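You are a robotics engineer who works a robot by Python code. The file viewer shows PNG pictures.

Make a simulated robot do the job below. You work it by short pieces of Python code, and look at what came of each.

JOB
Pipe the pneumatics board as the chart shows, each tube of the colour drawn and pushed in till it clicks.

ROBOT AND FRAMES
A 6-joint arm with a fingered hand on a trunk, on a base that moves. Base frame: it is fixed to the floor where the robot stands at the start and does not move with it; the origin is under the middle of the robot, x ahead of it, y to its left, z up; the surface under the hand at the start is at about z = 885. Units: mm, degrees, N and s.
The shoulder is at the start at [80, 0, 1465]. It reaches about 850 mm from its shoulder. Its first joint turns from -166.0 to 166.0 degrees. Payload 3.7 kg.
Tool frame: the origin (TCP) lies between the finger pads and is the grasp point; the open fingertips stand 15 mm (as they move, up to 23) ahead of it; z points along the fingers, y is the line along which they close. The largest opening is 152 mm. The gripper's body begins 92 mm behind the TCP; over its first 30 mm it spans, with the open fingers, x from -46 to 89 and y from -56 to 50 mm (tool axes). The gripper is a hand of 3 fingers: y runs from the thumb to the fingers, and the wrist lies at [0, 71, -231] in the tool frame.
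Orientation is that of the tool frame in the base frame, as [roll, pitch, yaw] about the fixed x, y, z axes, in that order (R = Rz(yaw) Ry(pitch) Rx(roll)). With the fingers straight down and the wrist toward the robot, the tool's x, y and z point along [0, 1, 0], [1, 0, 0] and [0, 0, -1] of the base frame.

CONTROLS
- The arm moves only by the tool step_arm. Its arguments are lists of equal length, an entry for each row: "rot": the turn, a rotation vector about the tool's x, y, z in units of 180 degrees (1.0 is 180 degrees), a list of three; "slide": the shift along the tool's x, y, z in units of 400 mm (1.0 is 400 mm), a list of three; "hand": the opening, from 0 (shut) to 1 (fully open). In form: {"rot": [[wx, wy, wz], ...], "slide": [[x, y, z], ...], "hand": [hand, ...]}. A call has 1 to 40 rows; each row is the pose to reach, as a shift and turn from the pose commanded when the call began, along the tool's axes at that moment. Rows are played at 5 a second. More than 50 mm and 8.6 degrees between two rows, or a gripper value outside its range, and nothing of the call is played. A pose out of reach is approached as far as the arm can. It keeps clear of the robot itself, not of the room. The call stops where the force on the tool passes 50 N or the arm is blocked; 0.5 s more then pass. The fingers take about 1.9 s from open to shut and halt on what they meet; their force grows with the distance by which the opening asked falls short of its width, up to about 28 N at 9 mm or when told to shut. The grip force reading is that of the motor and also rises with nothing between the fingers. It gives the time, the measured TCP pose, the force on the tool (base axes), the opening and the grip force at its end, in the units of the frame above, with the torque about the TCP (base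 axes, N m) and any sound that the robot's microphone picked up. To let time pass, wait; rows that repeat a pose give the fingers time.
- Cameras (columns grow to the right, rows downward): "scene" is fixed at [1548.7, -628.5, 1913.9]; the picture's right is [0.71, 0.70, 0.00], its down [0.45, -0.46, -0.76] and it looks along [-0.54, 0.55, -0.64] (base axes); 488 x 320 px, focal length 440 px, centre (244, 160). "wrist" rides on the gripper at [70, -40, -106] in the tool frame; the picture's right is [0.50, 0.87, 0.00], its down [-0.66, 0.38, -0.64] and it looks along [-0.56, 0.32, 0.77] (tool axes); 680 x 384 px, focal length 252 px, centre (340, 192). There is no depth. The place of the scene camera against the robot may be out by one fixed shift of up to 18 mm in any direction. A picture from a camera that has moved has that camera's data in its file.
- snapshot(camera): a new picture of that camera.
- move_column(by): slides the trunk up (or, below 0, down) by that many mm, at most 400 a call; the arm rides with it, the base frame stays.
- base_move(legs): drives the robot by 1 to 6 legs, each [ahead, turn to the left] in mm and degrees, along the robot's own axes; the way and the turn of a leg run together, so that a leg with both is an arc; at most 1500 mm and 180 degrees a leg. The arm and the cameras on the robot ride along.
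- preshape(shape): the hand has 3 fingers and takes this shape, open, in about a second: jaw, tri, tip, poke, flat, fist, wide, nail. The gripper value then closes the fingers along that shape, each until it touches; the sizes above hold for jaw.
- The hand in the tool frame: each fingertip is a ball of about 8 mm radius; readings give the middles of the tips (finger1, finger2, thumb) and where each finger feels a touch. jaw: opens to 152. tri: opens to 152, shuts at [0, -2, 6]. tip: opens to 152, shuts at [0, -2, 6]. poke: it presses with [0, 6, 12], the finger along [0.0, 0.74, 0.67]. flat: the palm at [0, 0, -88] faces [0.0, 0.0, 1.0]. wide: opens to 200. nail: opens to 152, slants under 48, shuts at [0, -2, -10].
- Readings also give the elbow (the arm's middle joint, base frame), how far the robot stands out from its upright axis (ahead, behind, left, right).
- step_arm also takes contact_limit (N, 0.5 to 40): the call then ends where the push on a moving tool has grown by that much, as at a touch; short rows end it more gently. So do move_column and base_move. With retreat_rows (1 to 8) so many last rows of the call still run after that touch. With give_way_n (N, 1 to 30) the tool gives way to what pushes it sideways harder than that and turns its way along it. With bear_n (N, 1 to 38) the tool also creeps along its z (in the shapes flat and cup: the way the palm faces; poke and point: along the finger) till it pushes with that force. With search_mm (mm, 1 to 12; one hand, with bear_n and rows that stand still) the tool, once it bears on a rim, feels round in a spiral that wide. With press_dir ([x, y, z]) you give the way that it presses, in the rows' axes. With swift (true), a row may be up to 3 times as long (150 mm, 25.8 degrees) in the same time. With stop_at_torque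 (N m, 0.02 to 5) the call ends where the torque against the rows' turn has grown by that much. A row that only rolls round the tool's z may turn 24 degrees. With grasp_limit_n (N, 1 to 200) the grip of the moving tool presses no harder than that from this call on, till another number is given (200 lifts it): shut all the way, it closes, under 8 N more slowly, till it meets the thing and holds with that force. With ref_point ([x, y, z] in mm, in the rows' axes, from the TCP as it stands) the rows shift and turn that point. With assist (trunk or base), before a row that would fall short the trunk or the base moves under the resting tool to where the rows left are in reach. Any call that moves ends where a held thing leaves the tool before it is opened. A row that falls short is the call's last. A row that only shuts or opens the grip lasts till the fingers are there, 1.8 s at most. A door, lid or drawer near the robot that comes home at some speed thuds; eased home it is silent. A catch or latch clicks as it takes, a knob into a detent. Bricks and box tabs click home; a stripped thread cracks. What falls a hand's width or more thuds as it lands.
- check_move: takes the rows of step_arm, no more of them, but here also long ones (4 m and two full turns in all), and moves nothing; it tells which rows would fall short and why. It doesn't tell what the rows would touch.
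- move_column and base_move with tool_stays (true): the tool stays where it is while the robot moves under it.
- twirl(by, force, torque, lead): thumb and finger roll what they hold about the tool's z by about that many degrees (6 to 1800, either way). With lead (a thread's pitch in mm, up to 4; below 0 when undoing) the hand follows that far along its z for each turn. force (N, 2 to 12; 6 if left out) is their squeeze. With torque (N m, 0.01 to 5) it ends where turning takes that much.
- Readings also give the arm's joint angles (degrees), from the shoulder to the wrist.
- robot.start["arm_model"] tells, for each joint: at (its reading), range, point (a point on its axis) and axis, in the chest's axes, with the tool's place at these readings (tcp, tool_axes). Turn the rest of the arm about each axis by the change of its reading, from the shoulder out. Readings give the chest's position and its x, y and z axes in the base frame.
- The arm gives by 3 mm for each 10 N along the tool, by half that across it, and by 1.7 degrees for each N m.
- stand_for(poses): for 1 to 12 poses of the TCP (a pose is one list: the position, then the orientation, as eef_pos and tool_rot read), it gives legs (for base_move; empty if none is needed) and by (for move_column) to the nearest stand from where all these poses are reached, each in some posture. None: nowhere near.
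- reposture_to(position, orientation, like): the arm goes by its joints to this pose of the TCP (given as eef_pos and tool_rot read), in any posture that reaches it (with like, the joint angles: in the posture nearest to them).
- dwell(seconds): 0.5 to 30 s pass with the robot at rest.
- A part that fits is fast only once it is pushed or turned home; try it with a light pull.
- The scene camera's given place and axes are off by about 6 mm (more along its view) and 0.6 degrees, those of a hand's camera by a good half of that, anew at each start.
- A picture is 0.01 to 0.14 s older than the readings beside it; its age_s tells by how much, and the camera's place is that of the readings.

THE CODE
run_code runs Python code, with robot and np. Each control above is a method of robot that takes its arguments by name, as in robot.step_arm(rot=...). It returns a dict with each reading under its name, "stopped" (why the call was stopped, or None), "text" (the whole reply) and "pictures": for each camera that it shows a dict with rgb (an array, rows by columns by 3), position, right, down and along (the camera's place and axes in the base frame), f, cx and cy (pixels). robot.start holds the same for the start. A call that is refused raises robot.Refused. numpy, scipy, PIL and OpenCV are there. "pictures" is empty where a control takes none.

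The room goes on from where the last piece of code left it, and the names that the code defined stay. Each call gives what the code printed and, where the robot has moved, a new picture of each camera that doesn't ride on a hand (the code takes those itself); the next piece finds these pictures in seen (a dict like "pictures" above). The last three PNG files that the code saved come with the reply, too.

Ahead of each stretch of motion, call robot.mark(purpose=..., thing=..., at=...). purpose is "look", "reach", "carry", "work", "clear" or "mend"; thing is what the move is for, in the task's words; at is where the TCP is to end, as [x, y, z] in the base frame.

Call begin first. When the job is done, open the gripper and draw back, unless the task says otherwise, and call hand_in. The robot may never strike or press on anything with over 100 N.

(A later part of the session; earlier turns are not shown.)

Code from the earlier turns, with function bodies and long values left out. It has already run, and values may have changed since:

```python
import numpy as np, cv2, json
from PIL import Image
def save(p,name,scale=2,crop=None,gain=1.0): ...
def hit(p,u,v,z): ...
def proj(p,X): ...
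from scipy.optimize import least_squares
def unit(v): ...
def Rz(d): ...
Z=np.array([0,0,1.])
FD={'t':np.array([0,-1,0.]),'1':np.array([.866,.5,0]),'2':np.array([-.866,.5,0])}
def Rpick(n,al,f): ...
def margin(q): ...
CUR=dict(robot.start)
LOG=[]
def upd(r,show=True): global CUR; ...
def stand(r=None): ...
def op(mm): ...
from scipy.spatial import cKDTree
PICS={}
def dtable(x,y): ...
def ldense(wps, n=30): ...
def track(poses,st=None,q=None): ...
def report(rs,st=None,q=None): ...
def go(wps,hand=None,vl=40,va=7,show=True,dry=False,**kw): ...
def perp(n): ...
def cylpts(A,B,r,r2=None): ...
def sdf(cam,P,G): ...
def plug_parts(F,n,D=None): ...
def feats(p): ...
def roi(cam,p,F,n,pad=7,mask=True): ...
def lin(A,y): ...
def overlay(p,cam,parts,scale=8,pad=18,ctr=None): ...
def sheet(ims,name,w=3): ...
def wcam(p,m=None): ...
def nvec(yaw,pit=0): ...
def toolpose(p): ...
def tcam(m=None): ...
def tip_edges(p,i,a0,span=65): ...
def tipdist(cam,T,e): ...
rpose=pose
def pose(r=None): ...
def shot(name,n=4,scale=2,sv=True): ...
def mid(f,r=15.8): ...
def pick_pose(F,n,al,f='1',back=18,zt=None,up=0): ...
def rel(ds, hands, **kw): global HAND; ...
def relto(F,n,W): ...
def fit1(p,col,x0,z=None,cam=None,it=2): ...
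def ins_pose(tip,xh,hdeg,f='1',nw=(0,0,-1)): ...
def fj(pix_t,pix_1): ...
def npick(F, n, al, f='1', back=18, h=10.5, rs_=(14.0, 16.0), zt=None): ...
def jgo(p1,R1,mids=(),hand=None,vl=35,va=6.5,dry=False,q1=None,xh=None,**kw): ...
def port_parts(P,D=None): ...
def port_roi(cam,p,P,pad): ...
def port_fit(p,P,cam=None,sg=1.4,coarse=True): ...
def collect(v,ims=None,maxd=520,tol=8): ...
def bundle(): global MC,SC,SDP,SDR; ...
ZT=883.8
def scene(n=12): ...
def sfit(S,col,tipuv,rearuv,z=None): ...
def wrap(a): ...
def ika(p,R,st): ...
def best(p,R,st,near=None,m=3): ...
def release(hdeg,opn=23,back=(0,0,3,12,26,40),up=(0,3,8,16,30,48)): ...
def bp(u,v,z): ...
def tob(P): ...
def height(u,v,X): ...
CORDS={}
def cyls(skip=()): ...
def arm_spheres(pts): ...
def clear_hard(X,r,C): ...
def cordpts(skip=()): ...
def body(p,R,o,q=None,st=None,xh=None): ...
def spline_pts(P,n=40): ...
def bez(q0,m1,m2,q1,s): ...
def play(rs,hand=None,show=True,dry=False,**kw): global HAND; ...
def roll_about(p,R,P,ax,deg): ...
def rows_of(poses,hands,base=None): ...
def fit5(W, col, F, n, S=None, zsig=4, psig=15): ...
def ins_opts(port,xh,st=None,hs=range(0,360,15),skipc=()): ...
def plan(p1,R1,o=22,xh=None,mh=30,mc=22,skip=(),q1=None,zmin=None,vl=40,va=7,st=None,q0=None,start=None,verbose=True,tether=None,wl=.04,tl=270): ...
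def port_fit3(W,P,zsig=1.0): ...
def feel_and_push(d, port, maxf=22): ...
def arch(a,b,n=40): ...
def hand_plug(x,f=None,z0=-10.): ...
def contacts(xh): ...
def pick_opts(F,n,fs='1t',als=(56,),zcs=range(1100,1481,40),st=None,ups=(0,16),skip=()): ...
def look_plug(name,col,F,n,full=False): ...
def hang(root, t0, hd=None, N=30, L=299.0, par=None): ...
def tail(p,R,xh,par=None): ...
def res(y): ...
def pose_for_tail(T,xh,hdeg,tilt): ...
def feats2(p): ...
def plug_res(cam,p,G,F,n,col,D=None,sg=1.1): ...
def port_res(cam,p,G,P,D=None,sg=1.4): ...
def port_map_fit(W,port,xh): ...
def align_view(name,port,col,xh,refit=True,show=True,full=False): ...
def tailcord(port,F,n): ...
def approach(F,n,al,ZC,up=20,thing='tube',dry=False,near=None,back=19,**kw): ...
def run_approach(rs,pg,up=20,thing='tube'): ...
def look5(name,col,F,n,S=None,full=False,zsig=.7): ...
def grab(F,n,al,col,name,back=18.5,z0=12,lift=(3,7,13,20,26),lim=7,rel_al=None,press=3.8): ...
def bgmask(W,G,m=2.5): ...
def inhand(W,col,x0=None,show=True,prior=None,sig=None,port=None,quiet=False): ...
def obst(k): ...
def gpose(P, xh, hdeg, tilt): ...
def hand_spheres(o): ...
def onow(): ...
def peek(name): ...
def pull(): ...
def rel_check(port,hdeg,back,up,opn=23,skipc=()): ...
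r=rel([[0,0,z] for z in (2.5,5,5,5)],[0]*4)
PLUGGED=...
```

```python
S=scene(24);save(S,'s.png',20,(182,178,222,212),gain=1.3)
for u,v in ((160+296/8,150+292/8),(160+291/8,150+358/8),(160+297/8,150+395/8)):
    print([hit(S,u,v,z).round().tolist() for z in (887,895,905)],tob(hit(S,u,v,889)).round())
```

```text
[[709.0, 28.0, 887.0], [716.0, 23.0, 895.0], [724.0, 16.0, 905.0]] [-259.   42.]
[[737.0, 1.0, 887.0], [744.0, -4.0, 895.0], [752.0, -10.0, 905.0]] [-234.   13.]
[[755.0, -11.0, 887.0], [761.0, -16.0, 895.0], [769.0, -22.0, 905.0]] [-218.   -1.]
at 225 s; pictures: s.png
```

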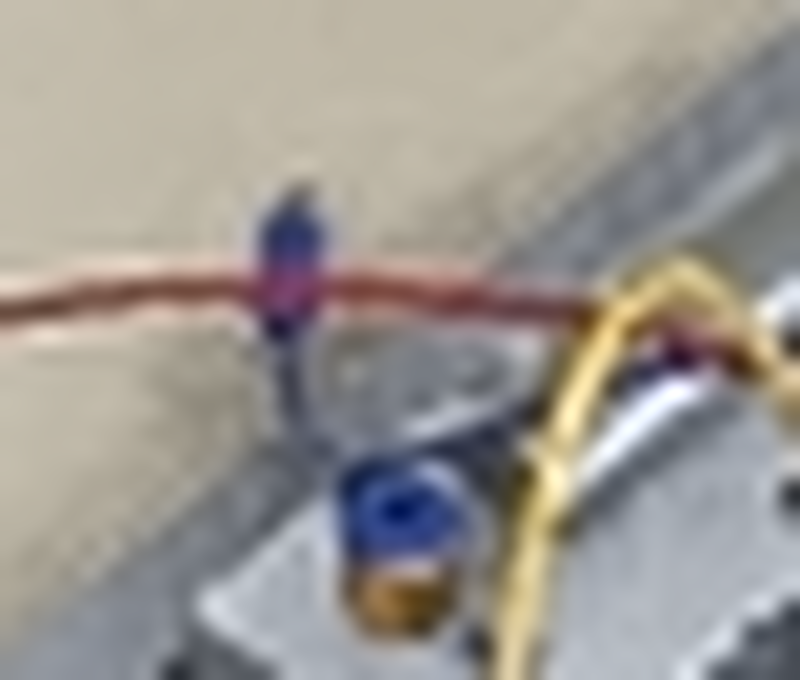

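```python
def colmask(im,col):
    r,g,b=[im[...,i].astype(float)+4 for i in range(3)]
    if col=='red': return (r>1.45*g)&(r>1.3*b)&(r>45)&(np.abs(g-b)<.35*r)&(b>.55*g)
    if col=='yel': return (r>1.7*b)&(g>1.45*b)&(r>70)
    return (b>1.35*g)&(b>1.5*r)&(b>35)
def bez5(A,B,ta,tb,x,n=60):
    P=np.array([A,A+ta*x[0],x[2:5],x[5:8],B+tb*x[1],B]);t=np.linspace(0,1,n)[:,None]
    from scipy.special import comb
    return sum(comb(5,i)*t**i*(1-t)**(5-i)*P[i] for i in range(6))
def fitcord(c0,views,col,tb=Z,gate=(14,5),show=None):
    A,B=c0[0],c0[-1];x=np.r_[50,50,c0[len(c0)*2//5],c0[len(c0)*3//5]]
    def rs0(x):
        c=bez5(A,B,Z,tb,x,len(c0));return cKDTree(bez5(A,B,Z,tb,x,300)).query(c0)[0]
    x=least_squares(lambda x:np.r_[rs0(x),(x[:2]-55)*.05],x).x;x0=x.copy()
    V=[]
    for W in views:
        cam=wcam(W) if 'tp' in W else W
        m=colmask(W['f32'],col)
        vv,uu=np.nonzero(m);V.append((cam,np.c_[uu,vv]+.5))
    for g in gate:
        c=bez5(A,B,Z,tb,x,300);U=[]
        for cam,P in V:
            dep=(c-cam['position'])@cam['along'];ok=dep>20;dd,ii=cKDTree(proj(cam,c[ok])).query(P);sc=dep[ok][ii]/cam['f']
            k=(dd*sc<g+2+sc)&(ii>12)&(ii<ok.sum()-12);Pk=P[k];U.append((cam,Pk[::max(1,len(Pk)//120)]))
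        def rs_(x):
            c=bez5(A,B,Z,tb,x,400);o=[(x-x0)*.04,[(np.linalg.norm(np.diff(c,axis=0),axis=1).sum()-299)*.7]]
            for cam,P in U:
                if len(P)==0: continue
                dep=(c-cam['position'])@cam['along'];ok=dep>20;dd,ii=cKDTree(proj(cam,c[ok])).query(P);o.append(dd*dep[ok][ii]/cam['f']*.5)
            return np.concatenate(o)
        x=least_squares(rs_,x,loss='soft_l1',diff_step=None,x_scale=10).x
    c=bez5(A,B,Z,tb,x,40)
    if show:
        ims=[]
        for W,(cam,P) in zip(views,U):
            im=cv2.resize(W['rgb'],(680,int(680*W['rgb'].shape[0]/W['rgb'].shape[1])));s=680/W['rgb'].shape[1]
            for q in proj(cam,c[(c-cam['position'])@cam['along']>20]): cv2.circle(im,(int(q[0]*s),int(q[1]*s)),1,(0,255,0),-1)
            ims.append(im[:384])
        while len(ims)%2: ims.append(ims[0]*0)
        Image.fromarray(np.vstack([np.hstack(ims[i:i+2]) for i in range(0,len(ims),2)])).save(show)
    return c
c=fitcord(arch('thIN','m4'),[S,PICS['w61'],PICS['w66'],PICS['w56']],'red',gate=(30,14,5),show='a.png');print(c[::5].round());cR=c
c=fitcord(CORDS['Y1'],[S,PICS['w61'],PICS['w66'],PICS['w56']],'yel',gate=(20,10,5),show='b.png');print(c[::5].round());cY=c
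```

```text
[[ 839. -194.  974.]
 [ 824. -181. 1002.]
 [ 807. -152. 1013.]
 [ 812. -119. 1022.]
 [ 840.  -89. 1031.]
 [ 877.  -63. 1036.]
 [ 908.  -42. 1028.]
 [ 922.  -28. 1004.]]
[[ 971. -149.  973.]
 [ 966. -145. 1020.]
 [ 954. -132. 1071.]
 [ 941. -111. 1098.]
 [ 933.  -89. 1095.]
 [ 934.  -72. 1073.]
 [ 944.  -63. 1044.]
 [ 957.  -64. 1011.]]
at 225 s; pictures: a.png, b.png
```

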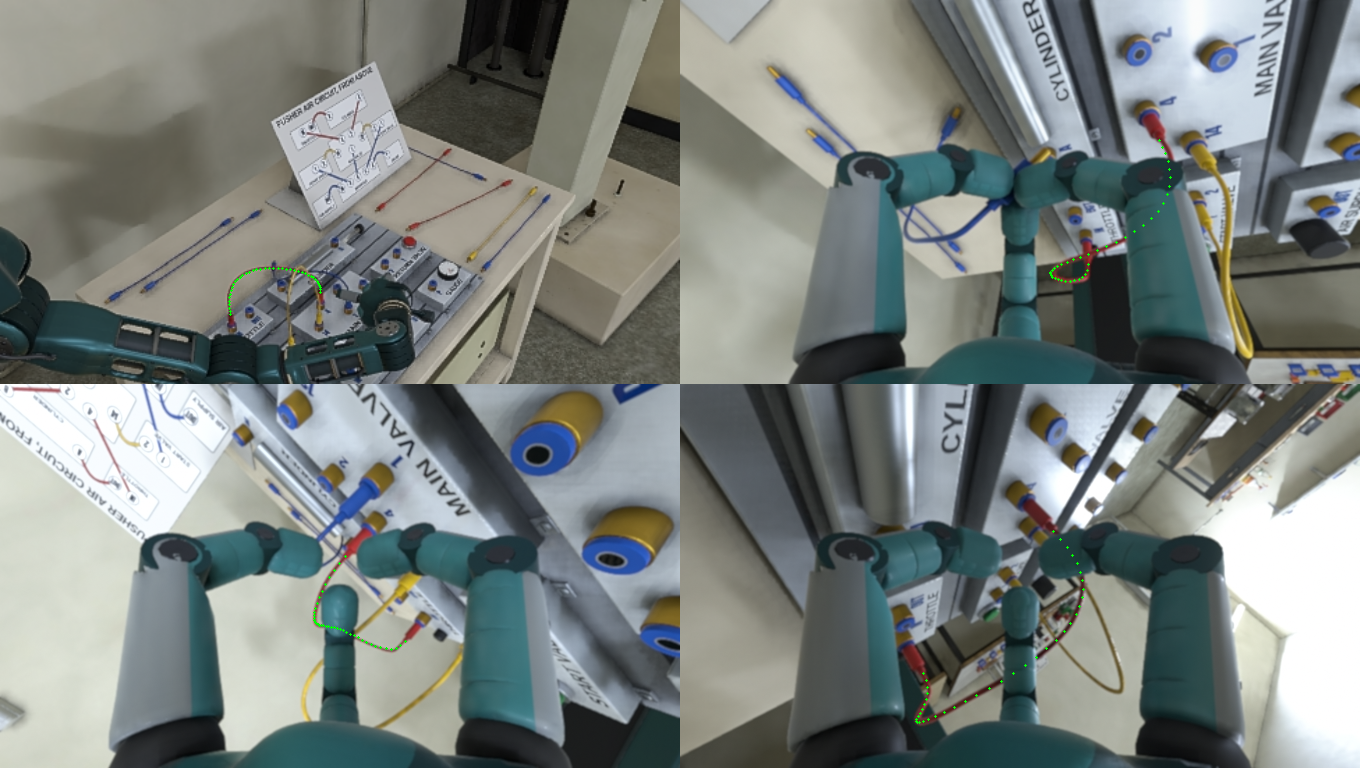

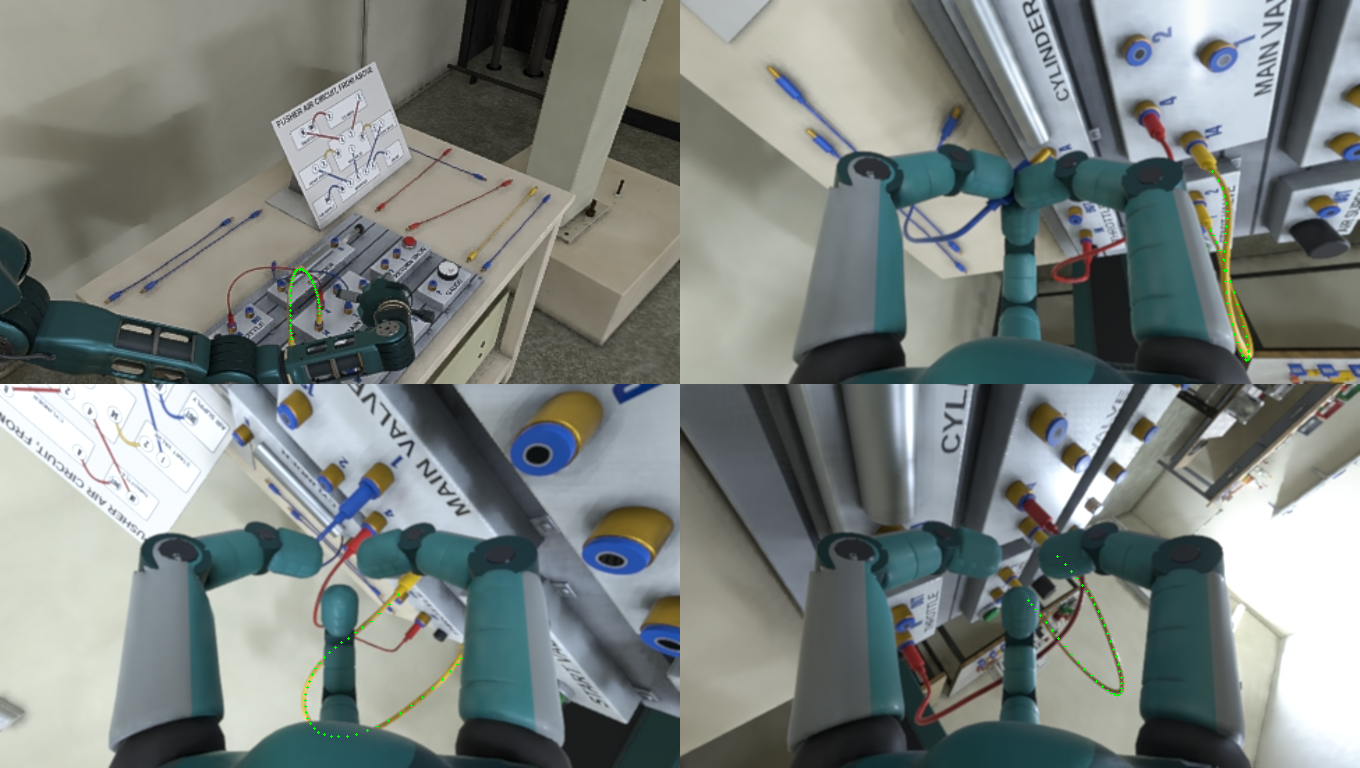

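```python
CORDS['R1']=cR;CORDS['Y1']=cY
F=np.array([718,20,889.3]);n=nvec(137)
c0=tailcord('m1',F,n)
CORDS['B3']=fitcord(c0,[S,PICS['w66']],'blue',tb=-n,gate=(25,10,5),show='a.png');print(CORDS['B3'][::5].round())
for yaw,Fq in ((137,F),(170,np.array([697,-8,889.3]))):
    print('yaw',yaw);pick_opts(Fq,nvec(yaw),fs='12t',als=(59,),zcs=range(1200,1481,70),skip=('B3',))
for f in '1t':
    FF=f
    for zc in (1240,1330,1420):
        print(f,zc);ins_opts('mB',np.array([0,-3,19.5,50,0.]),st=stand()[:3]+(zc,),hs=range(120,200,15),skipc=('B3',))
FF='1'
```

```text
[[ 972.   10.  974.]
 [ 956.    9.  957.]
 [ 931.    6. 1000.]
 [ 911.    0. 1008.]
 [ 892.   -6.  966.]
 [ 864.  -11.  906.]
 [ 819.  -11.  869.]
 [ 766.   -7.  876.]]
yaw 137
1 59 1340 [6, 52, 0, 35, 29, -106, 6] fing -14.0 body 16.0 arm 123.0 cord 40.0
2 59 1200 [-4, 40, 0, 91, -22, -102, -99] fing -14.0 body -4.0 arm 7.0 cord 17.0
2 59 1270 [-4, 34, 0, 85, -22, -91, -94] fing -14.0 body -4.0 arm 56.0 cord 34.0
2 59 1340 [-4, 31, 0, 76, -22, -79, -89] fing -14.0 body -4.0 arm 87.0 cord 37.0
2 59 1410 [-4, 30, 0, 61, -24, -66, -83] fing -14.0 body -4.0 arm 117.0 cord 37.0
2 59 1480 [-4, 36, 0, 34, -30, -47, -72] fing -14.0 body -4.0 arm 140.0 cord 37.0
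t 59 1200 [9, 32, 0, 94, 51, -73, 138] fing -14.0 body 16.0 arm -14.0 cord -31.0
t 59 1270 [9, 27, 0, 85, 55, -65, 127] fing -14.0 body 16.0 arm 11.0 cord -31.0
t 59 1340 [9, 26, 0, 73, 61, -57, 114] fing -14.0 body 16.0 arm 32.0 cord -31.0
t 59 1410 [9, 28, 0, 54, 72, -51, 94] fing -14.0 body 16.0 arm 52.0 cord -31.0
yaw 170
2 59 1200 [0, 40, 0, 91, -2, -96, -126] fing -0.0 body -13.0 arm 6.0 cord -3.0
2 59 1270 [0, 34, 0, 85, -2, -85, -126] fing -0.0 body -13.0 arm 49.0 cord 20.0
2 59 1340 [0, 31, 0, 75, -2, -72, -126] fing -0.0 body -13.0 arm 75.0 cord 32.0
2 59 1410 [0, 31, 0, 61, -2, -57, -125] fing -0.0 body -13.0 arm 107.0 cord 32.0
2 59 1480 [0, 37, 0, 33, -3, -35, -124] fing -0.0 body -13.0 arm 131.0 cord 32.0
t 59 1200 [12, 43, 0, 71, 71, -95, 114] fing -0.0 body 18.0 arm -4.0 cord -27.0
t 59 1270 [12, 41, 0, 60, 71, -91, 102] fing -0.0 body 18.0 arm 29.0 cord -27.0
t 59 1340 [12, 42, 0, 42, 71, -85, 86] fing -0.0 body 18.0 arm 66.0 cord -27.0
1 1240
150 [51, 53, 0, 47, 72, -74, 148] hard -1.0 11 open -1.0 other 16.0 cord 93.0
1 1330
120 [47, 28, 0, 75, 54, -45, 169] hard -1.0 11 open -1.0 other 10.0 cord 71.0
135 [50, 38, 0, 56, 70, -57, 148] hard -1.0 11 open -1.0 other 10.0 cord 81.0
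1 1420
120 [47, 30, 0, 52, 77, -36, 139] hard -1.0 11 open -1.0 other 10.0 cord 71.0
t 1240
t 1330
120 [42, 47, 0, 57, 9, -100, -65] hard -1.0 2 open -1.0 other -1.0 cord 71.0
135 [43, 57, 0, 35, 10, -91, -82] hard -1.0 2 open -1.0 other -1.0 cord 81.0
t 1420
120 [42, 50, 0, 31, 9, -77, -68] hard -1.0 2 open -1.0 other -1.0 cord 71.0
at 225 s; pictures: a.png
```

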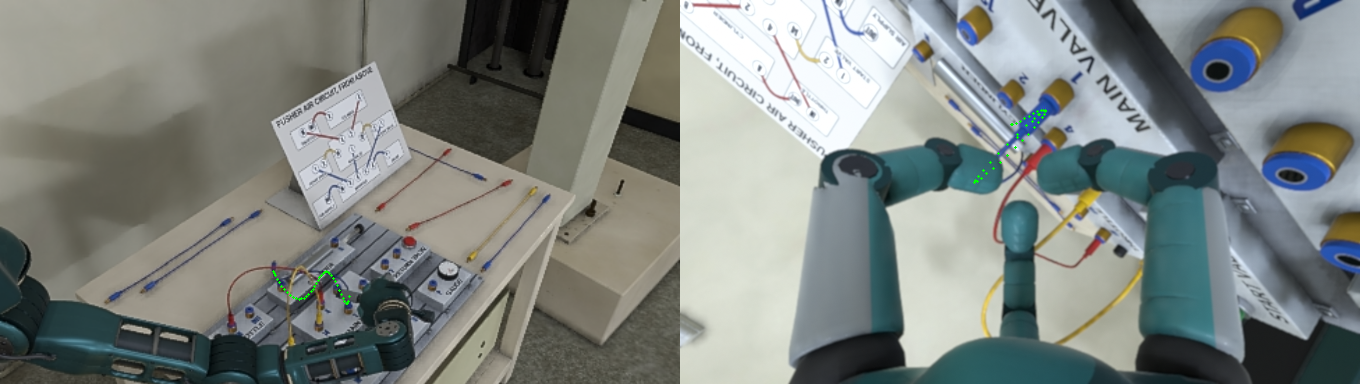

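```python
from scipy.interpolate import CubicSpline
def spline(P,n=40):
    P=np.array(P,float);s=np.r_[0,np.cumsum(np.linalg.norm(np.diff(P,axis=0),axis=1))];return CubicSpline(s,P)(np.linspace(0,s[-1],n))
CORDS['B3']=spline([[972,10,974],[962,8,998],[930,3,1008],[880,-8,985],[825,-20,945],[775,-20,908],[742,-2,892]])
def pk(G,yaw,f,al,zc,st=None,skip=('B3',),ups=(0,20)):
    st=(st or stand())[:3]+(zc,);n=nvec(yaw);F=np.r_[G[:2],889.3]+n*19.5
    p_,R_=npick(F,n,al,f,rs_=(14,14),back=19.5);Q=[best(p_+[0,0,u],R_,st) for u in ups]
    if any(q is None for q in Q): return None
    X,r_=body(p_,R_,22,Q[0],st);c=clear_hard(X,r_,cyls());k=cKDTree(cordpts(skip)).query(X)[0]-r_
    return Q[0],c[:27].min(),c[27:33].min(),c[33:].min(),k.min(),k.argmin()
for f in '12t':
  for yaw in range(140,221,10):
    o=[]
    for al in (59,64):
      b=None
      for zc in range(1140,1481,30):
        r_=pk([712,-5],yaw,f,al,zc)
        if r_ is None: continue
        sc=min(r_[3],r_[4],30)+margin(r_[0])*.1
        if b is None or sc>b[0]: b=(sc,zc,r_)
      if b: o.append(f"al{al} zc{b[1]} q{b[2][0].round().astype(int).tolist()} {np.round(b[2][1:]).astype(int).tolist()}")
    if o: print(f,yaw,*o)
```

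```text
1 140 al59 zc1350 q[4, 50, 0, 37, 28, -107, 5] [-3, 30, 122, 45, 28] al64 zc1350 q[3, 56, 0, 26, 25, -104, 6] [-1, 37, 143, 58, 28]
2 140 al59 zc1440 q[-6, 30, 0, 56, -25, -60, -82] [-3, -3, 128, 44, 28] al64 zc1440 q[-8, 33, 0, 51, -28, -63, -81] [-1, 7, 144, 57, 28]
2 150 al59 zc1440 q[-4, 30, 0, 55, -18, -55, -95] [0, -9, 122, 41, 28] al64 zc1410 q[-6, 31, 0, 60, -21, -65, -97] [1, -5, 125, 54, 28]
2 160 al59 zc1410 q[-2, 30, 0, 62, -10, -58, -111] [0, -22, 111, 39, 29] al64 zc1410 q[-4, 32, 0, 60, -15, -61, -109] [1, -12, 121, 53, 28]
2 170 al59 zc1410 q[0, 32, 0, 58, -2, -55, -124] [0, -18, 110, 37, 29] al64 zc1410 q[-2, 33, 0, 57, -8, -58, -122] [1, -12, 119, 52, 29]
2 180 al59 zc1350 q[1, 34, 0, 67, 5, -67, -137] [0, -22, 82, 36, 38] al64 zc1440 q[-1, 37, 0, 43, -1, -47, -136] [1, -12, 133, 51, 29]
2 190 al59 zc1350 q[3, 37, 0, 62, 12, -66, -150] [0, -22, 87, 35, 38] al64 zc1320 q[0, 37, 0, 69, 6, -73, -147] [1, -12, 80, 37, 38]
2 200 al59 zc1350 q[3, 41, 0, 55, 18, -66, -162] [0, -22, 95, 36, 38] al64 zc1320 q[1, 40, 0, 64, 12, -72, -159] [1, -12, 81, 37, 38]
2 210 al59 zc1290 q[4, 45, 0, 59, 22, -77, -169] [0, -22, 67, 26, 38] al64 zc1290 q[2, 44, 0, 63, 17, -78, -168] [1, -12, 67, 30, 37]
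t 140 al59 zc1380 q[8, 25, 0, 65, 66, -55, 104] [-3, 30, 40, -26, 29] al64 zc1380 q[6, 26, 0, 66, 59, -56, 110] [-1, 37, 54, -13, 30]
t 150 al59 zc1380 q[10, 30, 0, 56, 71, -65, 95] [0, 25, 52, -29, 30] al64 zc1380 q[8, 31, 0, 57, 64, -65, 100] [1, 33, 64, -18, 30]
t 160 al59 zc1350 q[11, 36, 0, 52, 71, -76, 93] [0, 22, 54, -34, 30] al64 zc1380 q[9, 38, 0, 44, 67, -72, 90] [1, 31, 79, -16, 30]
t 170 al59 zc1350 q[11, 46, 0, 33, 72, -83, 80] [0, 20, 81, -21, 30] al64 zc1350 q[10, 44, 0, 39, 67, -82, 86] [1, 29, 83, -5, 30]
t 180 al59 zc1290 q[11, 52, 0, 34, 71, -94, 84] [0, 19, 65, -17, 38] al64 zc1320 q[10, 53, 0, 27, 66, -90, 79] [1, 28, 86, 4, 38]
t 190 al59 zc1230 q[11, 62, 0, 25, 70, -104, 82] [0, 19, 56, -11, 38] al64 zc1260 q[9, 61, 0, 22, 64, -100, 78] [1, 28, 78, 7, 38]
at 225 s; pictures: none, as the robot has not moved
```

```python
s0=stand();hv=Rz(s0[2])@[1,0,0]
for adv in (0,25):
  st=(s0[0]+hv[0]*adv,s0[1]+hv[1]*adv,s0[2],s0[3])
  for G in ([712,-5],[714,-25],[718,-45]):
    for yaw in (145,150,155,160,170,180):
      o=[]
      for al in (56,59,62):
        b=None
        for zc in range(1280,1481,15):
            r_=pk(G,yaw,'1',al,zc,st,ups=(0,14))
            if r_ is None: continue
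            sc=min(r_[0][3]-22,(r_[0][5]+113)*2)
            if b is None or sc>b[0]: b=(sc,zc,r_)
        if b: o.append(f"al{al} zc{b[1]} J4 {b[2][0][3]:.0f} J6 {b[2][0][5]:.0f} {np.round(b[2][1:5]).astype(int).tolist()}")
      if o: print(adv,G,yaw,*o)
```

```text
0 [712, -5] 145 al56 zc1355 J4 30 J6 -104 [-3, 23, 127, 40] al59 zc1355 J4 24 J6 -103 [-2, 28, 138, 47] al62 zc1340 J4 26 J6 -107 [-1, 32, 139, 55]
0 [712, -5] 150 al56 zc1340 J4 27 J6 -106 [-2, 21, 131, 43]
0 [714, -25] 145 al56 zc1385 J4 35 J6 -104 [-3, 26, 123, 24] al59 zc1370 J4 38 J6 -108 [-2, 30, 121, 32] al62 zc1370 J4 34 J6 -108 [-1, 35, 131, 39]
0 [714, -25] 150 al56 zc1370 J4 34 J6 -107 [-2, 23, 123, 27] al59 zc1370 J4 30 J6 -106 [0, 28, 133, 34] al62 zc1370 J4 25 J6 -105 [0, 32, 144, 42]
0 [718, -45] 145 al56 zc1415 J4 37 J6 -102 [-4, 27, 124, 7] al59 zc1400 J4 41 J6 -107 [-4, 31, 121, 15] al62 zc1400 J4 38 J6 -107 [-3, 35, 129, 23]
0 [718, -45] 150 al56 zc1400 J4 37 J6 -106 [-3, 24, 122, 10] al59 zc1400 J4 35 J6 -106 [-2, 28, 130, 18] al62 zc1400 J4 31 J6 -105 [-1, 32, 139, 25]
0 [718, -45] 155 al56 zc1400 J4 28 J6 -103 [-2, 21, 135, 14] al59 zc1400 J4 24 J6 -102 [-1, 26, 144, 21]
0 [718, -45] 160 al56 zc1385 J4 27 J6 -106 [-2, 19, 135, 17] al59 zc1385 J4 24 J6 -105 [0, 24, 143, 24]
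25 [712, -5] 145 al56 zc1385 J4 39 J6 -106 [-3, 23, 124, 40] al59 zc1385 J4 36 J6 -106 [-2, 28, 134, 47] al62 zc1385 J4 32 J6 -105 [-1, 32, 141, 55]
25 [712, -5] 150 al56 zc1385 J4 31 J6 -104 [-2, 21, 134, 43] al59 zc1385 J4 27 J6 -103 [0, 25, 140, 51]
25 [712, -5] 155 al56 zc1370 J4 29 J6 -107 [-2, 19, 133, 47] al59 zc1370 J4 25 J6 -106 [0, 24, 139, 54]
25 [714, -25] 145 al56 zc1415 J4 41 J6 -104 [-3, 26, 124, 24] al59 zc1415 J4 38 J6 -104 [-2, 30, 132, 32] al62 zc1415 J4 35 J6 -103 [-1, 35, 142, 39]
25 [714, -25] 150 al56 zc1400 J4 41 J6 -107 [-2, 23, 123, 27] al59 zc1400 J4 39 J6 -107 [0, 28, 131, 34] al62 zc1400 J4 36 J6 -107 [0, 32, 140, 42]
25 [714, -25] 155 al56 zc1400 J4 33 J6 -106 [-2, 21, 134, 31] al59 zc1400 J4 31 J6 -106 [0, 26, 140, 38] al62 zc1400 J4 27 J6 -105 [1, 30, 145, 45]
25 [718, -45] 145 al56 zc1445 J4 41 J6 -101 [-4, 27, 126, 7] al59 zc1445 J4 39 J6 -101 [-4, 31, 134, 15] al62 zc1430 J4 43 J6 -106 [-3, 35, 132, 23]
25 [718, -45] 150 al56 zc1430 J4 42 J6 -105 [-3, 24, 125, 10] al59 zc1430 J4 40 J6 -105 [-2, 28, 132, 18] al62 zc1430 J4 37 J6 -105 [-1, 32, 139, 25]
25 [718, -45] 155 al56 zc1430 J4 35 J6 -103 [-2, 21, 135, 14] al59 zc1430 J4 33 J6 -104 [-1, 26, 142, 21] al62 zc1430 J4 30 J6 -103 [0, 30, 148, 28]
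25 [718, -45] 160 al56 zc1415 J4 35 J6 -107 [-2, 19, 133, 17] al59 zc1415 J4 34 J6 -107 [0, 24, 139, 24]
at 225 s; pictures: none, as the robot has not moved
```

```python
FF='1';F=np.array([718,20,889.3]);n=nvec(139)
pg,Rg=npick(F,n,59,FF,rs_=(14,14),back=19.5)
p0,R0=pose();ZC=1350;dz=ZC-stand()[3];st2=stand()[:3]+(ZC,)
rs=plan(pg+[0,0,22],Rg,st=st2,start=(p0+[0,0,dz],R0),mh=30,mc=25);report(rs,st2)
```

```text
cost 6.7 q1 [   6.   52.    0.   36.   28. -109.    5.] rows 27
 p [[1009, -1, 1111], [967, 3, 1084], [928, 14, 1064], [887, 29, 1048], [842, 43, 1033], [797, 53, 1017], [757, 52, 994], [731, 40, 959], [724, 15, 911]]
 hard [126, 101, 84, 79, 78, 75, 82, 66, 49, 31, 15, -2] cord [87, 56, 36, 25, 31, 34, 43, 51, 55, 56, 49, 22] tether 0
rows 27 err 0.0 margin 5.0 J4min 36.0 |J6|min 83.0 dq 8 elbow z 1170 chart 117 qend [   6.   52.    0.   36.   28. -109.    5.]
at 225 s; pictures: none, as the robot has not moved
```

```python
def hand_spheres(o):
    oo=np.broadcast_to(np.array(o,float),(3,));S=[]
    for d,o_ in zip(FD.values(),oo):
        r=o_/2+8;w=np.clip((o_-24)/24,0,1)
        J=np.array([[r,-10+14*w,7.5],[r+22-10*w,-17-2*w,9.5],[r*.6+49.5-2*w,-46-2*w,11],[40,-92,12]])
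        for i,m in ((0,2),(1,3),(2,4)):
            for s in np.arange(m)/m: j=J[i]*(1-s)+J[i+1]*s;S.append(np.r_[d*j[0]+Z*j[1],j[2]])
    S+=[[0,0,-118,48],[0,22,-165,42],[0,48,-203,44],[0,71,-231,50],[72,-41,-110,21],[50,-29,-122,16]]
    return np.array(S)
for r in LOG:
    if r.get('shape')=='nail' and r['opening']>25: print(r['opening'],r['fingertips'])
n=nvec(139);rt=-np.cross(Z,n)
Rg=Rpick(n,62,'1');t2=FD['2']*38+Z*4
Pt=F-n*17+rt*15;Pt[2]=ZT+9.5
pr=Pt-Rg@t2;print(pr.round())
for dzz in (0,25):
    q=best(pr+[0,0,dzz],Rg,st2);X,r_=body(pr+[0,0,dzz],Rg,60,q,st2);c=clear_hard(X,r_,cyls());print(q.round(),c.round()[:27],c[27:].min())
rs=plan(pr+[0,0,28],Rg,o=60,st=st2,start=(p0+[0,0,dz],R0),mh=30,mc=22);report(rs,st2)
```

```text
142.8 [[70.1, 40.2, 7.8], [-70.2, 39.7, 7.7], [0.0, -81.9, 6.9]]
151.8 [[73.2, 42.4, 6.6], [-71.6, 42.9, 7.2], [0.5, -83.5, 5.5]]
30.1 [[19.7, 11.8, -9.6], [-19.0, 11.8, -10.4], [-0.8, -26.3, -10.1]]
[708.   5. 906.]
[   4.   52.    0.   37.   27. -110.    9.] [  2.  10.  17.  24.  30.  37.  48.  59.  70.  29.  41.  53.  64.  75.
  86.  92.  98. 104.   2.   4.   5.  12.   5.  -2.  10.  16.  25.] 43.058116403136
Traceback (most recent call last):
  File "code147", line 18, in <module>
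    q=best(pr+[0,0,dzz],Rg,st2);X,r_=body(pr+[0,0,dzz],Rg,60,q,st2);c=clear_hard(X,r_,cyls());print(q.round(),c.round()[:27],c[27:].min())
                                                                                                    ^^^^^^^
AttributeError: 'NoneType' object has no attribute 'round'
at 225 s; pictures: none, as the robot has not moved
```

```python
O=90;t2=FD['2']*(O/2+8)+Z*7
for al in (59,63):
  Rg=Rpick(n,al,'1');pr=Pt-Rg@t2;print(al,pr.round())
  for zc in (1350,1370,1390):
    st2=stand()[:3]+(zc,);o=[]
    for dzz in (0,25):
        q=best(pr+[0,0,dzz],Rg,st2)
        if q is None: o.append(None);continue
        X,r_=body(pr+[0,0,dzz],Rg,O,q,st2);c=clear_hard(X,r_,cyls());o.append((q.round().astype(int).tolist(),c.round()[18:27].astype(int).tolist()))
    print(zc,o,[None if (r_:=pk(G,yw,'1',59,zc,ups=(0,16))) is None else (r_[0][[3,5]].round().tolist(),round(r_[1])) for G,yw in (([712,-14],145),([712,-18],150))])
```

```text
59 [696.  -2. 913.]
1350 [None, None] [None, None]
1370 [([3, 47, 0, 43, 30, -109, 8], [4, 4, 7, 14, 6, 2, 14, 23, 34]), None] [([27.0, -103.0], -1), None]
1390 [([3, 49, 0, 35, 29, -104, 5], [4, 4, 7, 14, 6, 2, 14, 23, 34]), ([3, 47, 0, 44, 30, -110, 9], [24, 26, 25, 22, 20, 16, 27, 40, 52])] [None, None]
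63 [695.  -1. 912.]
1350 [None, None] [None, None]
1370 [([2, 51, 0, 35, 27, -108, 9], [4, 5, 8, 15, 8, 5, 18, 27, 39]), None] [([27.0, -103.0], -1), None]
1390 [([2, 55, 0, 23, 26, -100, 5], [4, 5, 8, 15, 8, 5, 18, 27, 39]), ([2, 51, 0, 37, 27, -109, 10], [24, 27, 27, 24, 22, 19, 31, 44, 57])] [None, None]
at 225 s; pictures: none, as the robot has not moved
```

```python
s0=stand();hv=Rz(s0[2])@[1,0,0];sA=(s0[0]+hv[0]*24,s0[1]+hv[1]*24,s0[2])
al=61;Rg=Rpick(n,al,'1');pr=Pt-Rg@t2
for zc in (1375,1390,1405,1420):
    st2=sA+(zc,);o=[]
    for dzz in (0,25):
        q=best(pr+[0,0,dzz],Rg,st2);o.append(None if q is None else q[[3,5]].round().tolist())
    print(zc,o,[None if (r_:=pk(G,yw,'1',59,zc,st2,ups=(0,16))) is None else (r_[0][[3,5]].round().tolist(),round(r_[1])) for G,yw in (([712,-14],145),([712,-18],150),([712,-18],155))])
```

```text
1375 [None, None] [None, None, None]
1390 [[49.0, -111.0], None] [([40.0, -107.0], -1), ([37.0, -107.0], 0), ([28.0, -105.0], 0)]
1405 [[44.0, -107.0], None] [([33.0, -102.0], -1), ([28.0, -102.0], 0), None]
1420 [[38.0, -103.0], [47.0, -110.0]] [None, None, None]
at 225 s; pictures: none, as the robot has not moved
```

```python
p0,R0=pose();ZC=1425;dz=ZC-stand()[3];st2=sA+(ZC,)
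rs=plan(pr+[0,0,25],Rg,o=O,st=st2,start=(p0+[0,0,dz]+hv*24,R0),mh=30,mc=22);ok=report(rs,st2)
assert ok
robot.mark(purpose='reach',thing='free end of the blue tube',at=pr.tolist())
upd(robot.move_column(by=dz),False)
r=upd(robot.base_move(legs=[[24,0]]));assert not r['stopped']
rs=plan(pr+[0,0,25],Rg,o=O,mh=30,mc=22)
r=play(rs,op(O))
W=shot('w67',8,sv=False);save(W,'a.png',2)
```

```text
cost 7.5 q1 [   3.   43.    0.   46.   28. -109.    9.] rows 27
 p [[1006, 23, 1186], [965, 27, 1144], [922, 34, 1110], [876, 42, 1081], [828, 49, 1057], [779, 49, 1034], [736, 41, 1008], [706, 24, 976], [696, -1, 937]]
 hard [169, 139, 117, 108, 98, 89, 82, 62, 45, 39, 32, 17] cord [133, 95, 68, 54, 47, 47, 47, 56, 61, 59, 53, 28] tether 0
rows 27 err 0.0 margin 6.0 J4min 46.0 |J6|min 83.0 dq 7 elbow z 1198 chart 125 qend [   3.   43.    0.   46.   28. -109.    9.]
t 229.2 p [1005.3, 25.7, 1185.5] rot [-150.1, 46.3, 23.3] F [0.0, -0.1, -0.7] op 20.5 gf 0.0 stop None
   q [45.2, 56.9, 0.0, 48.0, 73.6, -82.5, 155.5] base [825.0, -599.9, 95.0] zc 1423.1 tips [[15.5, 8.5, -9.9], [-15.1, 8.6, -10.1], [-0.1, -18.6, -8.7]] {'stops so far': 1}
cost 7.5 q1 [   3.   41.    0.   50.   29. -111.   10.] rows 27
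 p [[1005, 28, 1186], [964, 32, 1143], [920, 40, 1108], [874, 50, 1079], [825, 57, 1054], [776, 58, 1031], [733, 50, 1005], [704, 30, 974], [696, -1, 937]]
 hard [168, 138, 117, 109, 98, 91, 77, 58, 43, 39, 32, 17] cord [136, 97, 72, 58, 52, 51, 51, 61, 63, 62, 55, 28] tether 0
rows 27 err 0.0 margin 4.0 J4min 48.0 |J6|min 84.0 dq 7 elbow z 1188 chart 120 qend [   3.   41.    0.   50.   29. -111.   10.]
t 235.0 p [693.1, -3.3, 938.0] rot [164.6, -24.8, 172.4] F [-0.4, -0.5, -0.5] op 89.5 gf 0.0 stop None
   q [2.4, 41.9, 0.0, 48.0, 28.5, -110.0, 9.7] base [825.1, -600.0, 95.0] zc 1422.6 tips [[46.3, 26.9, 5.3], [-46.3, 27.6, 6.1], [-0.5, -53.6, 6.2]] {"joints allow a turn about the tool's z of": [160.0, -190.0], 'stops so far': 1}
at 235 s; pictures: scene, a.png
```

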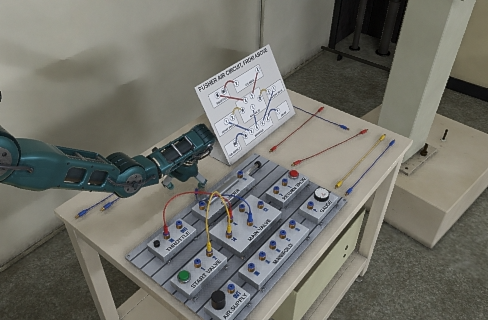

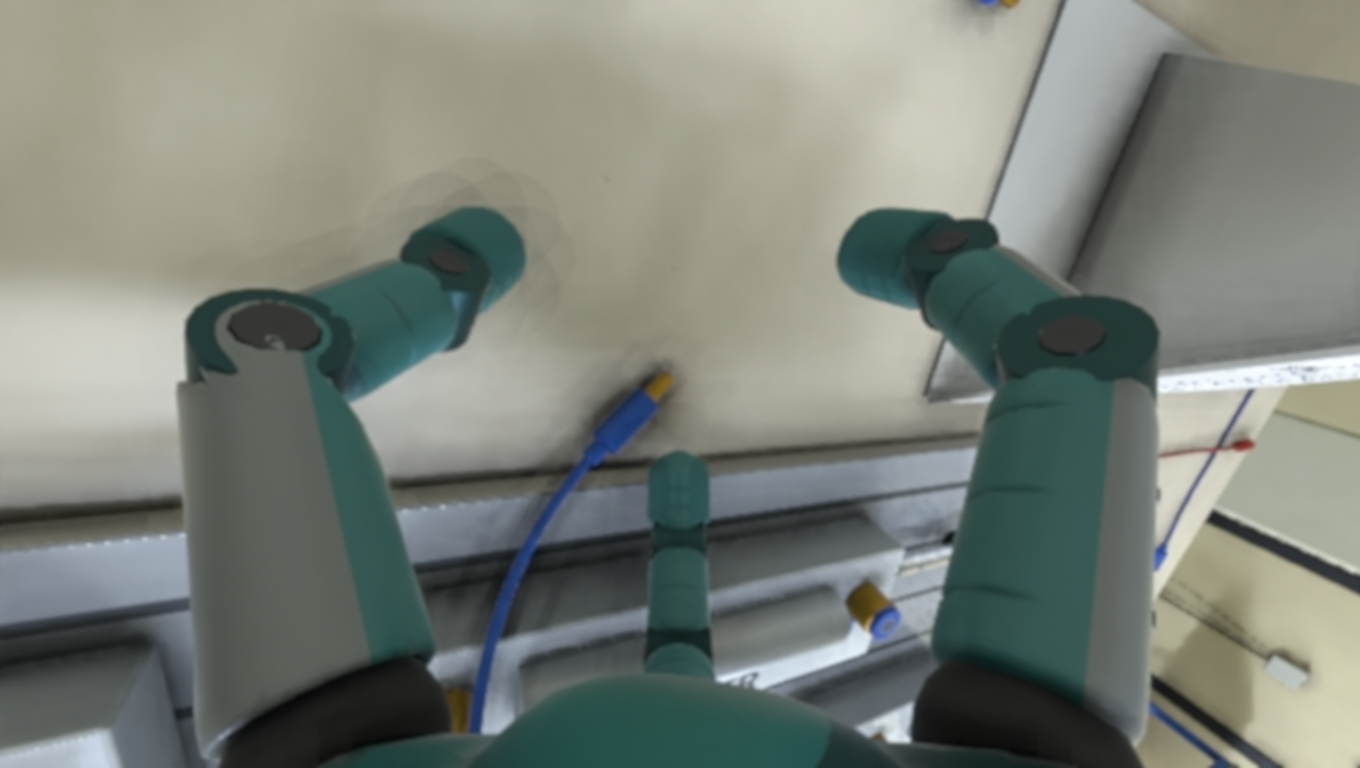

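```python
S=scene(16)
c=wcam(W);A_=hit(c,668/2,375/2,887);B_=hit(c,592/2,460/2,893);print(A_.round(),B_.round(),np.linalg.norm(A_-B_))
n0=unit(A_-B_);W,x5=look5('w68','blue',A_-n0*12,n0,S,zsig=1.5)
for uv in ((592,460),(540,525),(505,600),(485,670),(477,725)):
    print(uv,[hit(c,uv[0]/2,uv[1]/2,z).round().tolist() for z in (895,910,925,940)])
print([tob(hit(c,u/2,v/2,ZT)).round() for u,v in ((400,484),(800,447))])
save(S,'s.png',12,(175,170,255,230),gain=1.2)
```

```text
[715.  22. 887.] [749.  -3. 893.] 42.894775701943814
 plug [723.1  13.5 891.9 143.8  -5.9]
tips (along,left,up) [[63.3, 26.9, 67.2], [-9.9, -14.1, 28.1], [-3.0, 78.8, 27.6]]
(592, 460) [[748.0, -4.0, 895.0], [740.0, -10.0, 910.0], [731.0, -16.0, 925.0], [723.0, -22.0, 940.0]]
(540, 525) [[776.0, -18.0, 895.0], [765.0, -23.0, 910.0], [753.0, -28.0, 925.0], [742.0, -33.0, 940.0]]
(505, 600) [[809.0, -26.0, 895.0], [795.0, -30.0, 910.0], [781.0, -34.0, 925.0], [766.0, -38.0, 940.0]]
(485, 670) [[844.0, -29.0, 895.0], [826.0, -32.0, 910.0], [809.0, -36.0, 925.0], [791.0, -40.0, 940.0]]
(477, 725) [[875.0, -28.0, 895.0], [854.0, -32.0, 910.0], [833.0, -35.0, 925.0], [813.0, -39.0, 940.0]]
[array([-215.,  -54.]), array([-217.,  117.])]
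at 235 s; pictures: a.png, s.png
```

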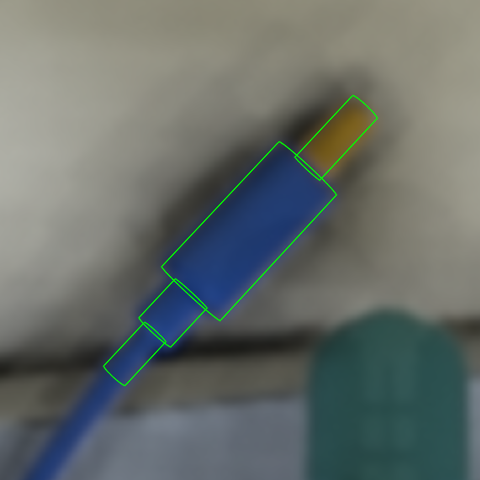

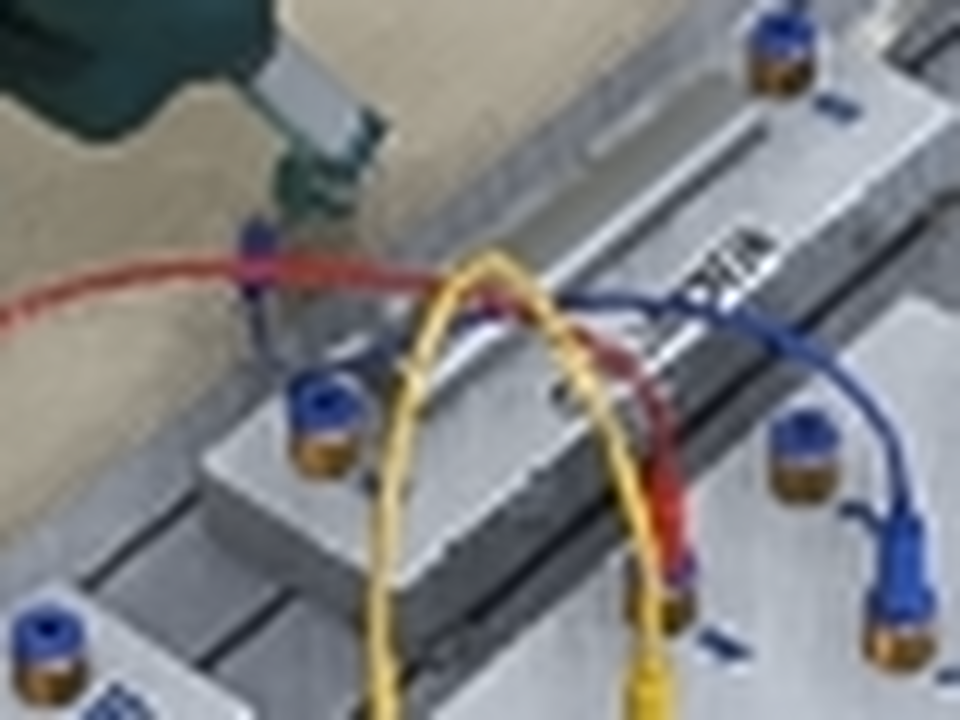

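```python
CORDS['B3']=spline([[972,10,974],[963,8,996],[935,0,1003],[880,-20,972],[823,-37,935],[785,-33,921],[748,-4,895]])
for f in '1t':
 for G in ([724,-28],[718,-28]):
  for yaw in (155,165,175,185):
    o=[]
    for al in (59,63):
      b=None
      for zc in range(1240,1481,15):
        r_=pk(G,yaw,f,al,zc,ups=(0,16))
        if r_ is None: continue
        sc=min(r_[0][3]-22,(r_[0][5]+113)*2,20)+min(r_[4],10)*.5
        if b is None or sc>b[0]: b=(sc,zc,r_)
      if b: o.append(f"al{al} zc{b[1]} q{b[2][0].round().astype(int).tolist()} {np.round(b[2][1:]).astype(int).tolist()}")
    if o: print(f,G,yaw,*o)
for f in '1t':
    FF=f
    for zc in (1280,1330,1380):
        print(f,zc);ins_opts('mB',np.array([0,-3,19.5,50,0.]),hs=range(130,175,10),st=stand()[:3]+(zc,),skipc=('B3',))
FF='1'
```

```text
1 [724, -28] 155 al59 zc1420 q[5, 47, 0, 26, 20, -101, -16] [-6, 19, 145, 29, 28]
1 [718, -28] 155 al59 zc1420 q[5, 47, 0, 26, 21, -101, -15] [-2, 24, 145, 33, 28]
t [724, -28] 155 al59 zc1240 q[13, 26, 0, 94, 65, -86, 124] [-6, 19, -7, -38, 29] al63 zc1240 q[11, 27, 0, 95, 61, -88, 126] [-4, 25, -7, -25, 29]
t [724, -28] 165 al59 zc1240 q[14, 31, 0, 86, 70, -93, 117] [-3, 16, -4, -31, 29] al63 zc1240 q[12, 32, 0, 87, 66, -94, 119] [-2, 22, -1, -23, 30]
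t [724, -28] 175 al59 zc1240 q[14, 36, 0, 77, 74, -100, 110] [0, 13, 3, -30, 30] al63 zc1240 q[12, 36, 0, 78, 70, -101, 112] [1, 20, 1, -18, 30]
t [724, -28] 185 al59 zc1345 q[13, 43, 0, 40, 69, -100, 79] [0, 13, 67, -11, 38] al63 zc1360 q[12, 42, 0, 41, 65, -98, 78] [1, 19, 80, -1, 38]
t [718, -28] 155 al59 zc1240 q[12, 26, 0, 94, 65, -85, 125] [-2, 24, -9, -36, 29] al63 zc1240 q[11, 27, 0, 95, 60, -87, 127] [-1, 29, -8, -23, 29]
t [718, -28] 165 al59 zc1240 q[13, 31, 0, 86, 70, -92, 118] [0, 19, -7, -32, 30] al63 zc1240 q[11, 31, 0, 87, 66, -94, 120] [1, 26, -3, -23, 30]
t [718, -28] 175 al59 zc1240 q[13, 36, 0, 77, 73, -100, 111] [0, 17, 1, -29, 30] al63 zc1240 q[12, 36, 0, 79, 69, -101, 112] [1, 24, 0, -17, 30]
t [718, -28] 185 al59 zc1345 q[13, 42, 0, 41, 69, -100, 79] [0, 16, 68, -12, 38] al63 zc1360 q[11, 42, 0, 41, 66, -98, 79] [1, 23, 82, -2, 38]
1 1280
140 [53, 39, 0, 66, 68, -68, 156] hard -1.0 11 open -1.0 other 11.0 cord 85.0
150 [53, 47, 0, 49, 73, -75, 144] hard -1.0 11 open -1.0 other 16.0 cord 93.0
1 1330
130 [51, 31, 0, 70, 65, -57, 157] hard -1.0 11 open -1.0 other 10.0 cord 78.0
140 [53, 38, 0, 56, 72, -65, 145] hard -1.0 11 open -1.0 other 11.0 cord 85.0
150 [53, 50, 0, 33, 77, -72, 131] hard -1.0 11 open -1.0 other 16.0 cord 93.0
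1 1380
130 [51, 31, 0, 59, 72, -53, 144] hard -1.0 11 open -1.0 other 10.0 cord 78.0
140 [53, 41, 0, 41, 78, -61, 131] hard -1.0 11 open -1.0 other 11.0 cord 85.0
t 1280
150 [45, 62, 0, 35, 10, -99, -98] hard -1.0 2 open -1.0 other -1.0 cord 93.0
t 1330
130 [45, 47, 0, 56, 10, -102, -77] hard -1.0 2 open -1.0 other -1.0 cord 78.0
140 [45, 54, 0, 43, 10, -97, -89] hard -1.0 2 open -1.0 other -1.0 cord 85.0
t 1380
130 [45, 47, 0, 46, 10, -91, -79] hard -1.0 2 open -1.0 other -1.0 cord 78.0
140 [45, 57, 0, 24, 10, -82, -91] hard -1.0 2 open -1.0 other -1.0 cord 85.0
at 235 s; pictures: none, as the robot has not moved
```

```python
robot.mark(purpose='work',thing='free end of the blue tube, raked clear of the board',at=(pose()[0]+[-30,-33,-26]).tolist())
p0,R0=pose();t2=np.array(CUR['fingertips'][1]);pa=(p0+rpose(CUR)[0])/2;T0=pa+R0@t2;print(T0.round(1))
Fq=x5[:3];nq=nvec(x5[3]);A=Fq-nq*16-np.cross(Z,nq)*16;A[2]=ZT+10;B=np.array([712,-17,ZT+10]);print(A.round(1),tob(A))
ds=[(A-T0)*[1,1,.5],A-T0]+[A+(B-A)*s-T0 for s in (.2,.4,.6,.8,1)]
rs=[(p0+d,R0) for d in ds];report(rs)
r=rel(ds,[op(O)]*len(ds),contact_limit=5)
W=shot('w69',8,sv=False);save(W,'a.png',2)
```

```text
[739.3  19.  920. ]
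[745.5  17.  893.8] [-225.98614026   29.46323273]
rows 7 err 0.0 margin 5.0 J4min 44.0 |J6|min 106.0 dq 4 elbow z 1155 chart 154 qend [  -1.   33.    0.   60.   30. -110.   14.]
t 238.4 p [667.2, -38.1, 913.1] rot [164.3, -24.6, 172.7] F [0.2, 0.1, 4.4] op 89.4 gf 0.0 stop None
   q [-1.1, 33.9, 0.0, 58.0, 29.6, -109.8, 13.8] base [825.1, -600.0, 95.0] zc 1423.1 tips [[46.3, 26.9, 5.3], [-46.3, 27.6, 6.1], [-0.5, -53.6, 6.2]] {'touch': [None, [-50.3, 23.2, 14.7], [-5.0, -56.7, 15.4]], "joints allow a turn about the tool's z of": [150.0, -190.0], 'stops so far': 1}
at 238 s; pictures: scene, a.png
```

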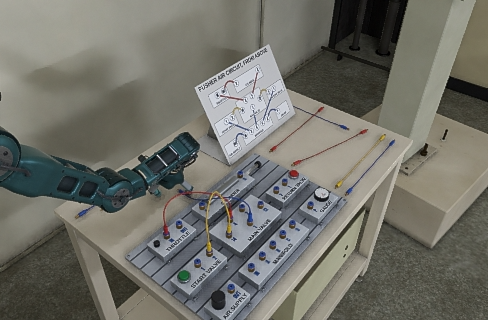

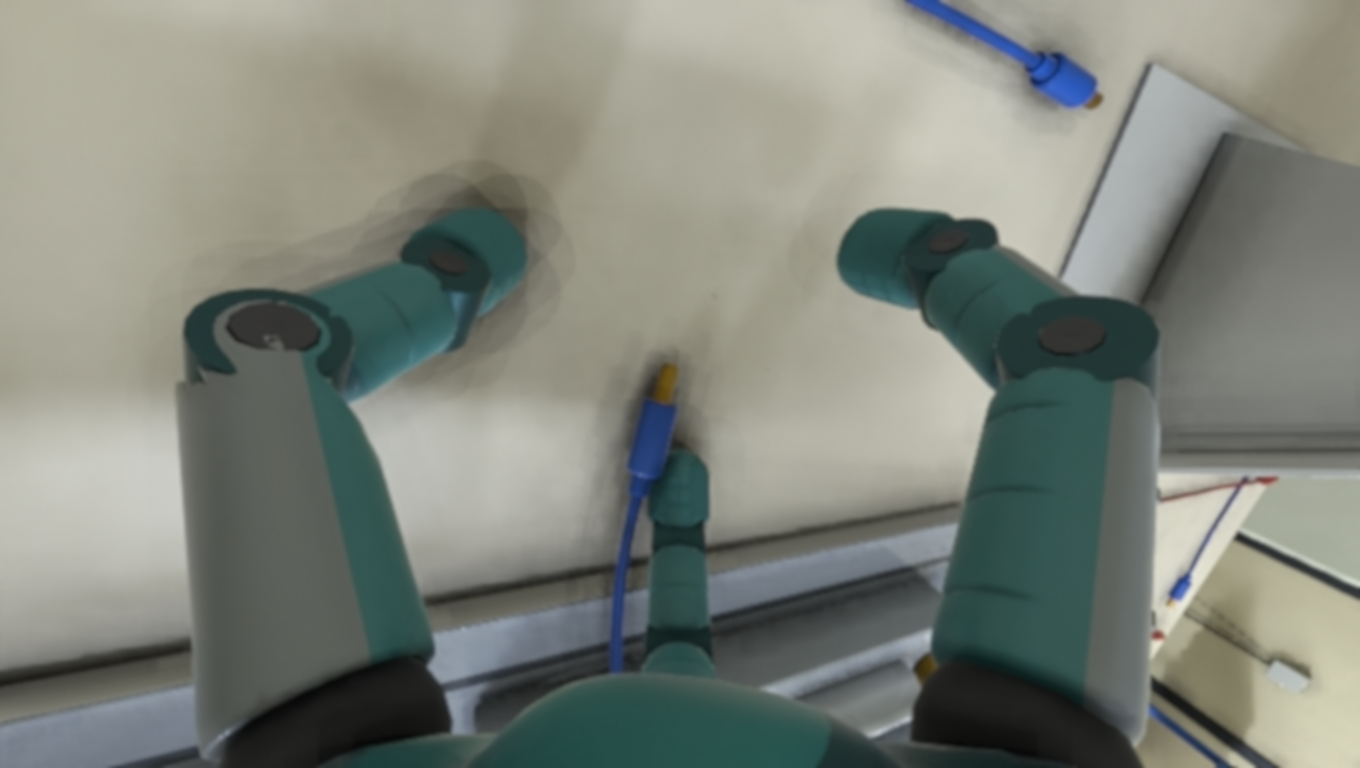

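```python
S=scene(16)
c=wcam(W);A_=hit(c,669/2,366/2,887);B_=hit(c,638/2,494/2,893);print(A_.round(),B_.round(),np.linalg.norm(A_-B_))
n0=unit(A_-B_);W,x5=look5('w70','blue',A_-n0*12,n0,S,zsig=1.5)
G=x5[:3]-nvec(x5[3])*19.5;print('G',G.round(1),tob(G))
for f,yw in (('1',150),('1',155),('1',158),('1',162),('t',x5[3])):
  for al in (56,59,62):
    b=None
    for zc in range(1300,1481,10):
        r_=pk(G,yw,f,al,zc,ups=(0,16))
        if r_ is None: continue
        sc=min(r_[0][3]-22,(r_[0][5]+113)*2,20)+min(r_[4],10)*.5
        if b is None or sc>b[0]: b=(sc,zc,r_)
    if b: print(f,yw,f"al{al} zc{b[1]} q{b[2][0].round().astype(int).tolist()} {np.round(b[2][1:]).astype(int).tolist()}")
```

```text
[677. -28. 887.] [722. -31. 893.] 44.93296451822931
 plug [688.4 -30.  891.7 172.5 -13.6]
tips (along,left,up) [[60.9, -15.1, 42.6], [-23.0, -16.1, 3.5], [27.8, 62.1, 2.5]]
touch [None, [-22.7, -14.1, -6.8], [27.7, 62.6, -8.2]]
G [707.8 -32.5 891.7] [-268.42235982  -16.02926013]
1 150 al56 zc1420 q[5, 40, 0, 41, 26, -105, -9] [-1, 29, 127, 26, 28]
1 150 al59 zc1420 q[4, 41, 0, 39, 24, -105, -7] [0, 34, 135, 33, 28]
1 150 al62 zc1420 q[2, 43, 0, 36, 22, -105, -5] [1, 38, 143, 41, 28]
1 155 al56 zc1410 q[4, 42, 0, 38, 24, -107, -13] [-1, 27, 129, 30, 28]
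1 155 al59 zc1410 q[3, 43, 0, 37, 22, -107, -11] [0, 32, 137, 37, 28]
1 155 al62 zc1420 q[2, 47, 0, 28, 20, -103, -11] [1, 37, 148, 44, 28]
1 158 al56 zc1410 q[4, 44, 0, 34, 22, -106, -17] [-1, 26, 136, 32, 28]
1 158 al59 zc1410 q[3, 45, 0, 32, 20, -106, -15] [0, 31, 141, 39, 28]
1 158 al62 zc1410 q[2, 47, 0, 30, 18, -106, -13] [1, 35, 146, 46, 28]
1 162 al56 zc1410 q[4, 48, 0, 25, 20, -103, -22] [-1, 24, 140, 35, 28]
1 162 al59 zc1410 q[3, 50, 0, 23, 18, -103, -20] [0, 29, 145, 42, 28]
t 172.49896471307605 al56 zc1300 q[13, 31, 0, 70, 74, -93, 101] [-1, 20, 18, -43, 30]
t 172.49896471307605 al59 zc1300 q[12, 31, 0, 72, 71, -94, 102] [0, 25, 21, -32, 30]
t 172.49896471307605 al62 zc1300 q[11, 31, 0, 73, 68, -94, 104] [1, 30, 24, -22, 30]
at 238 s; pictures: a.png
```

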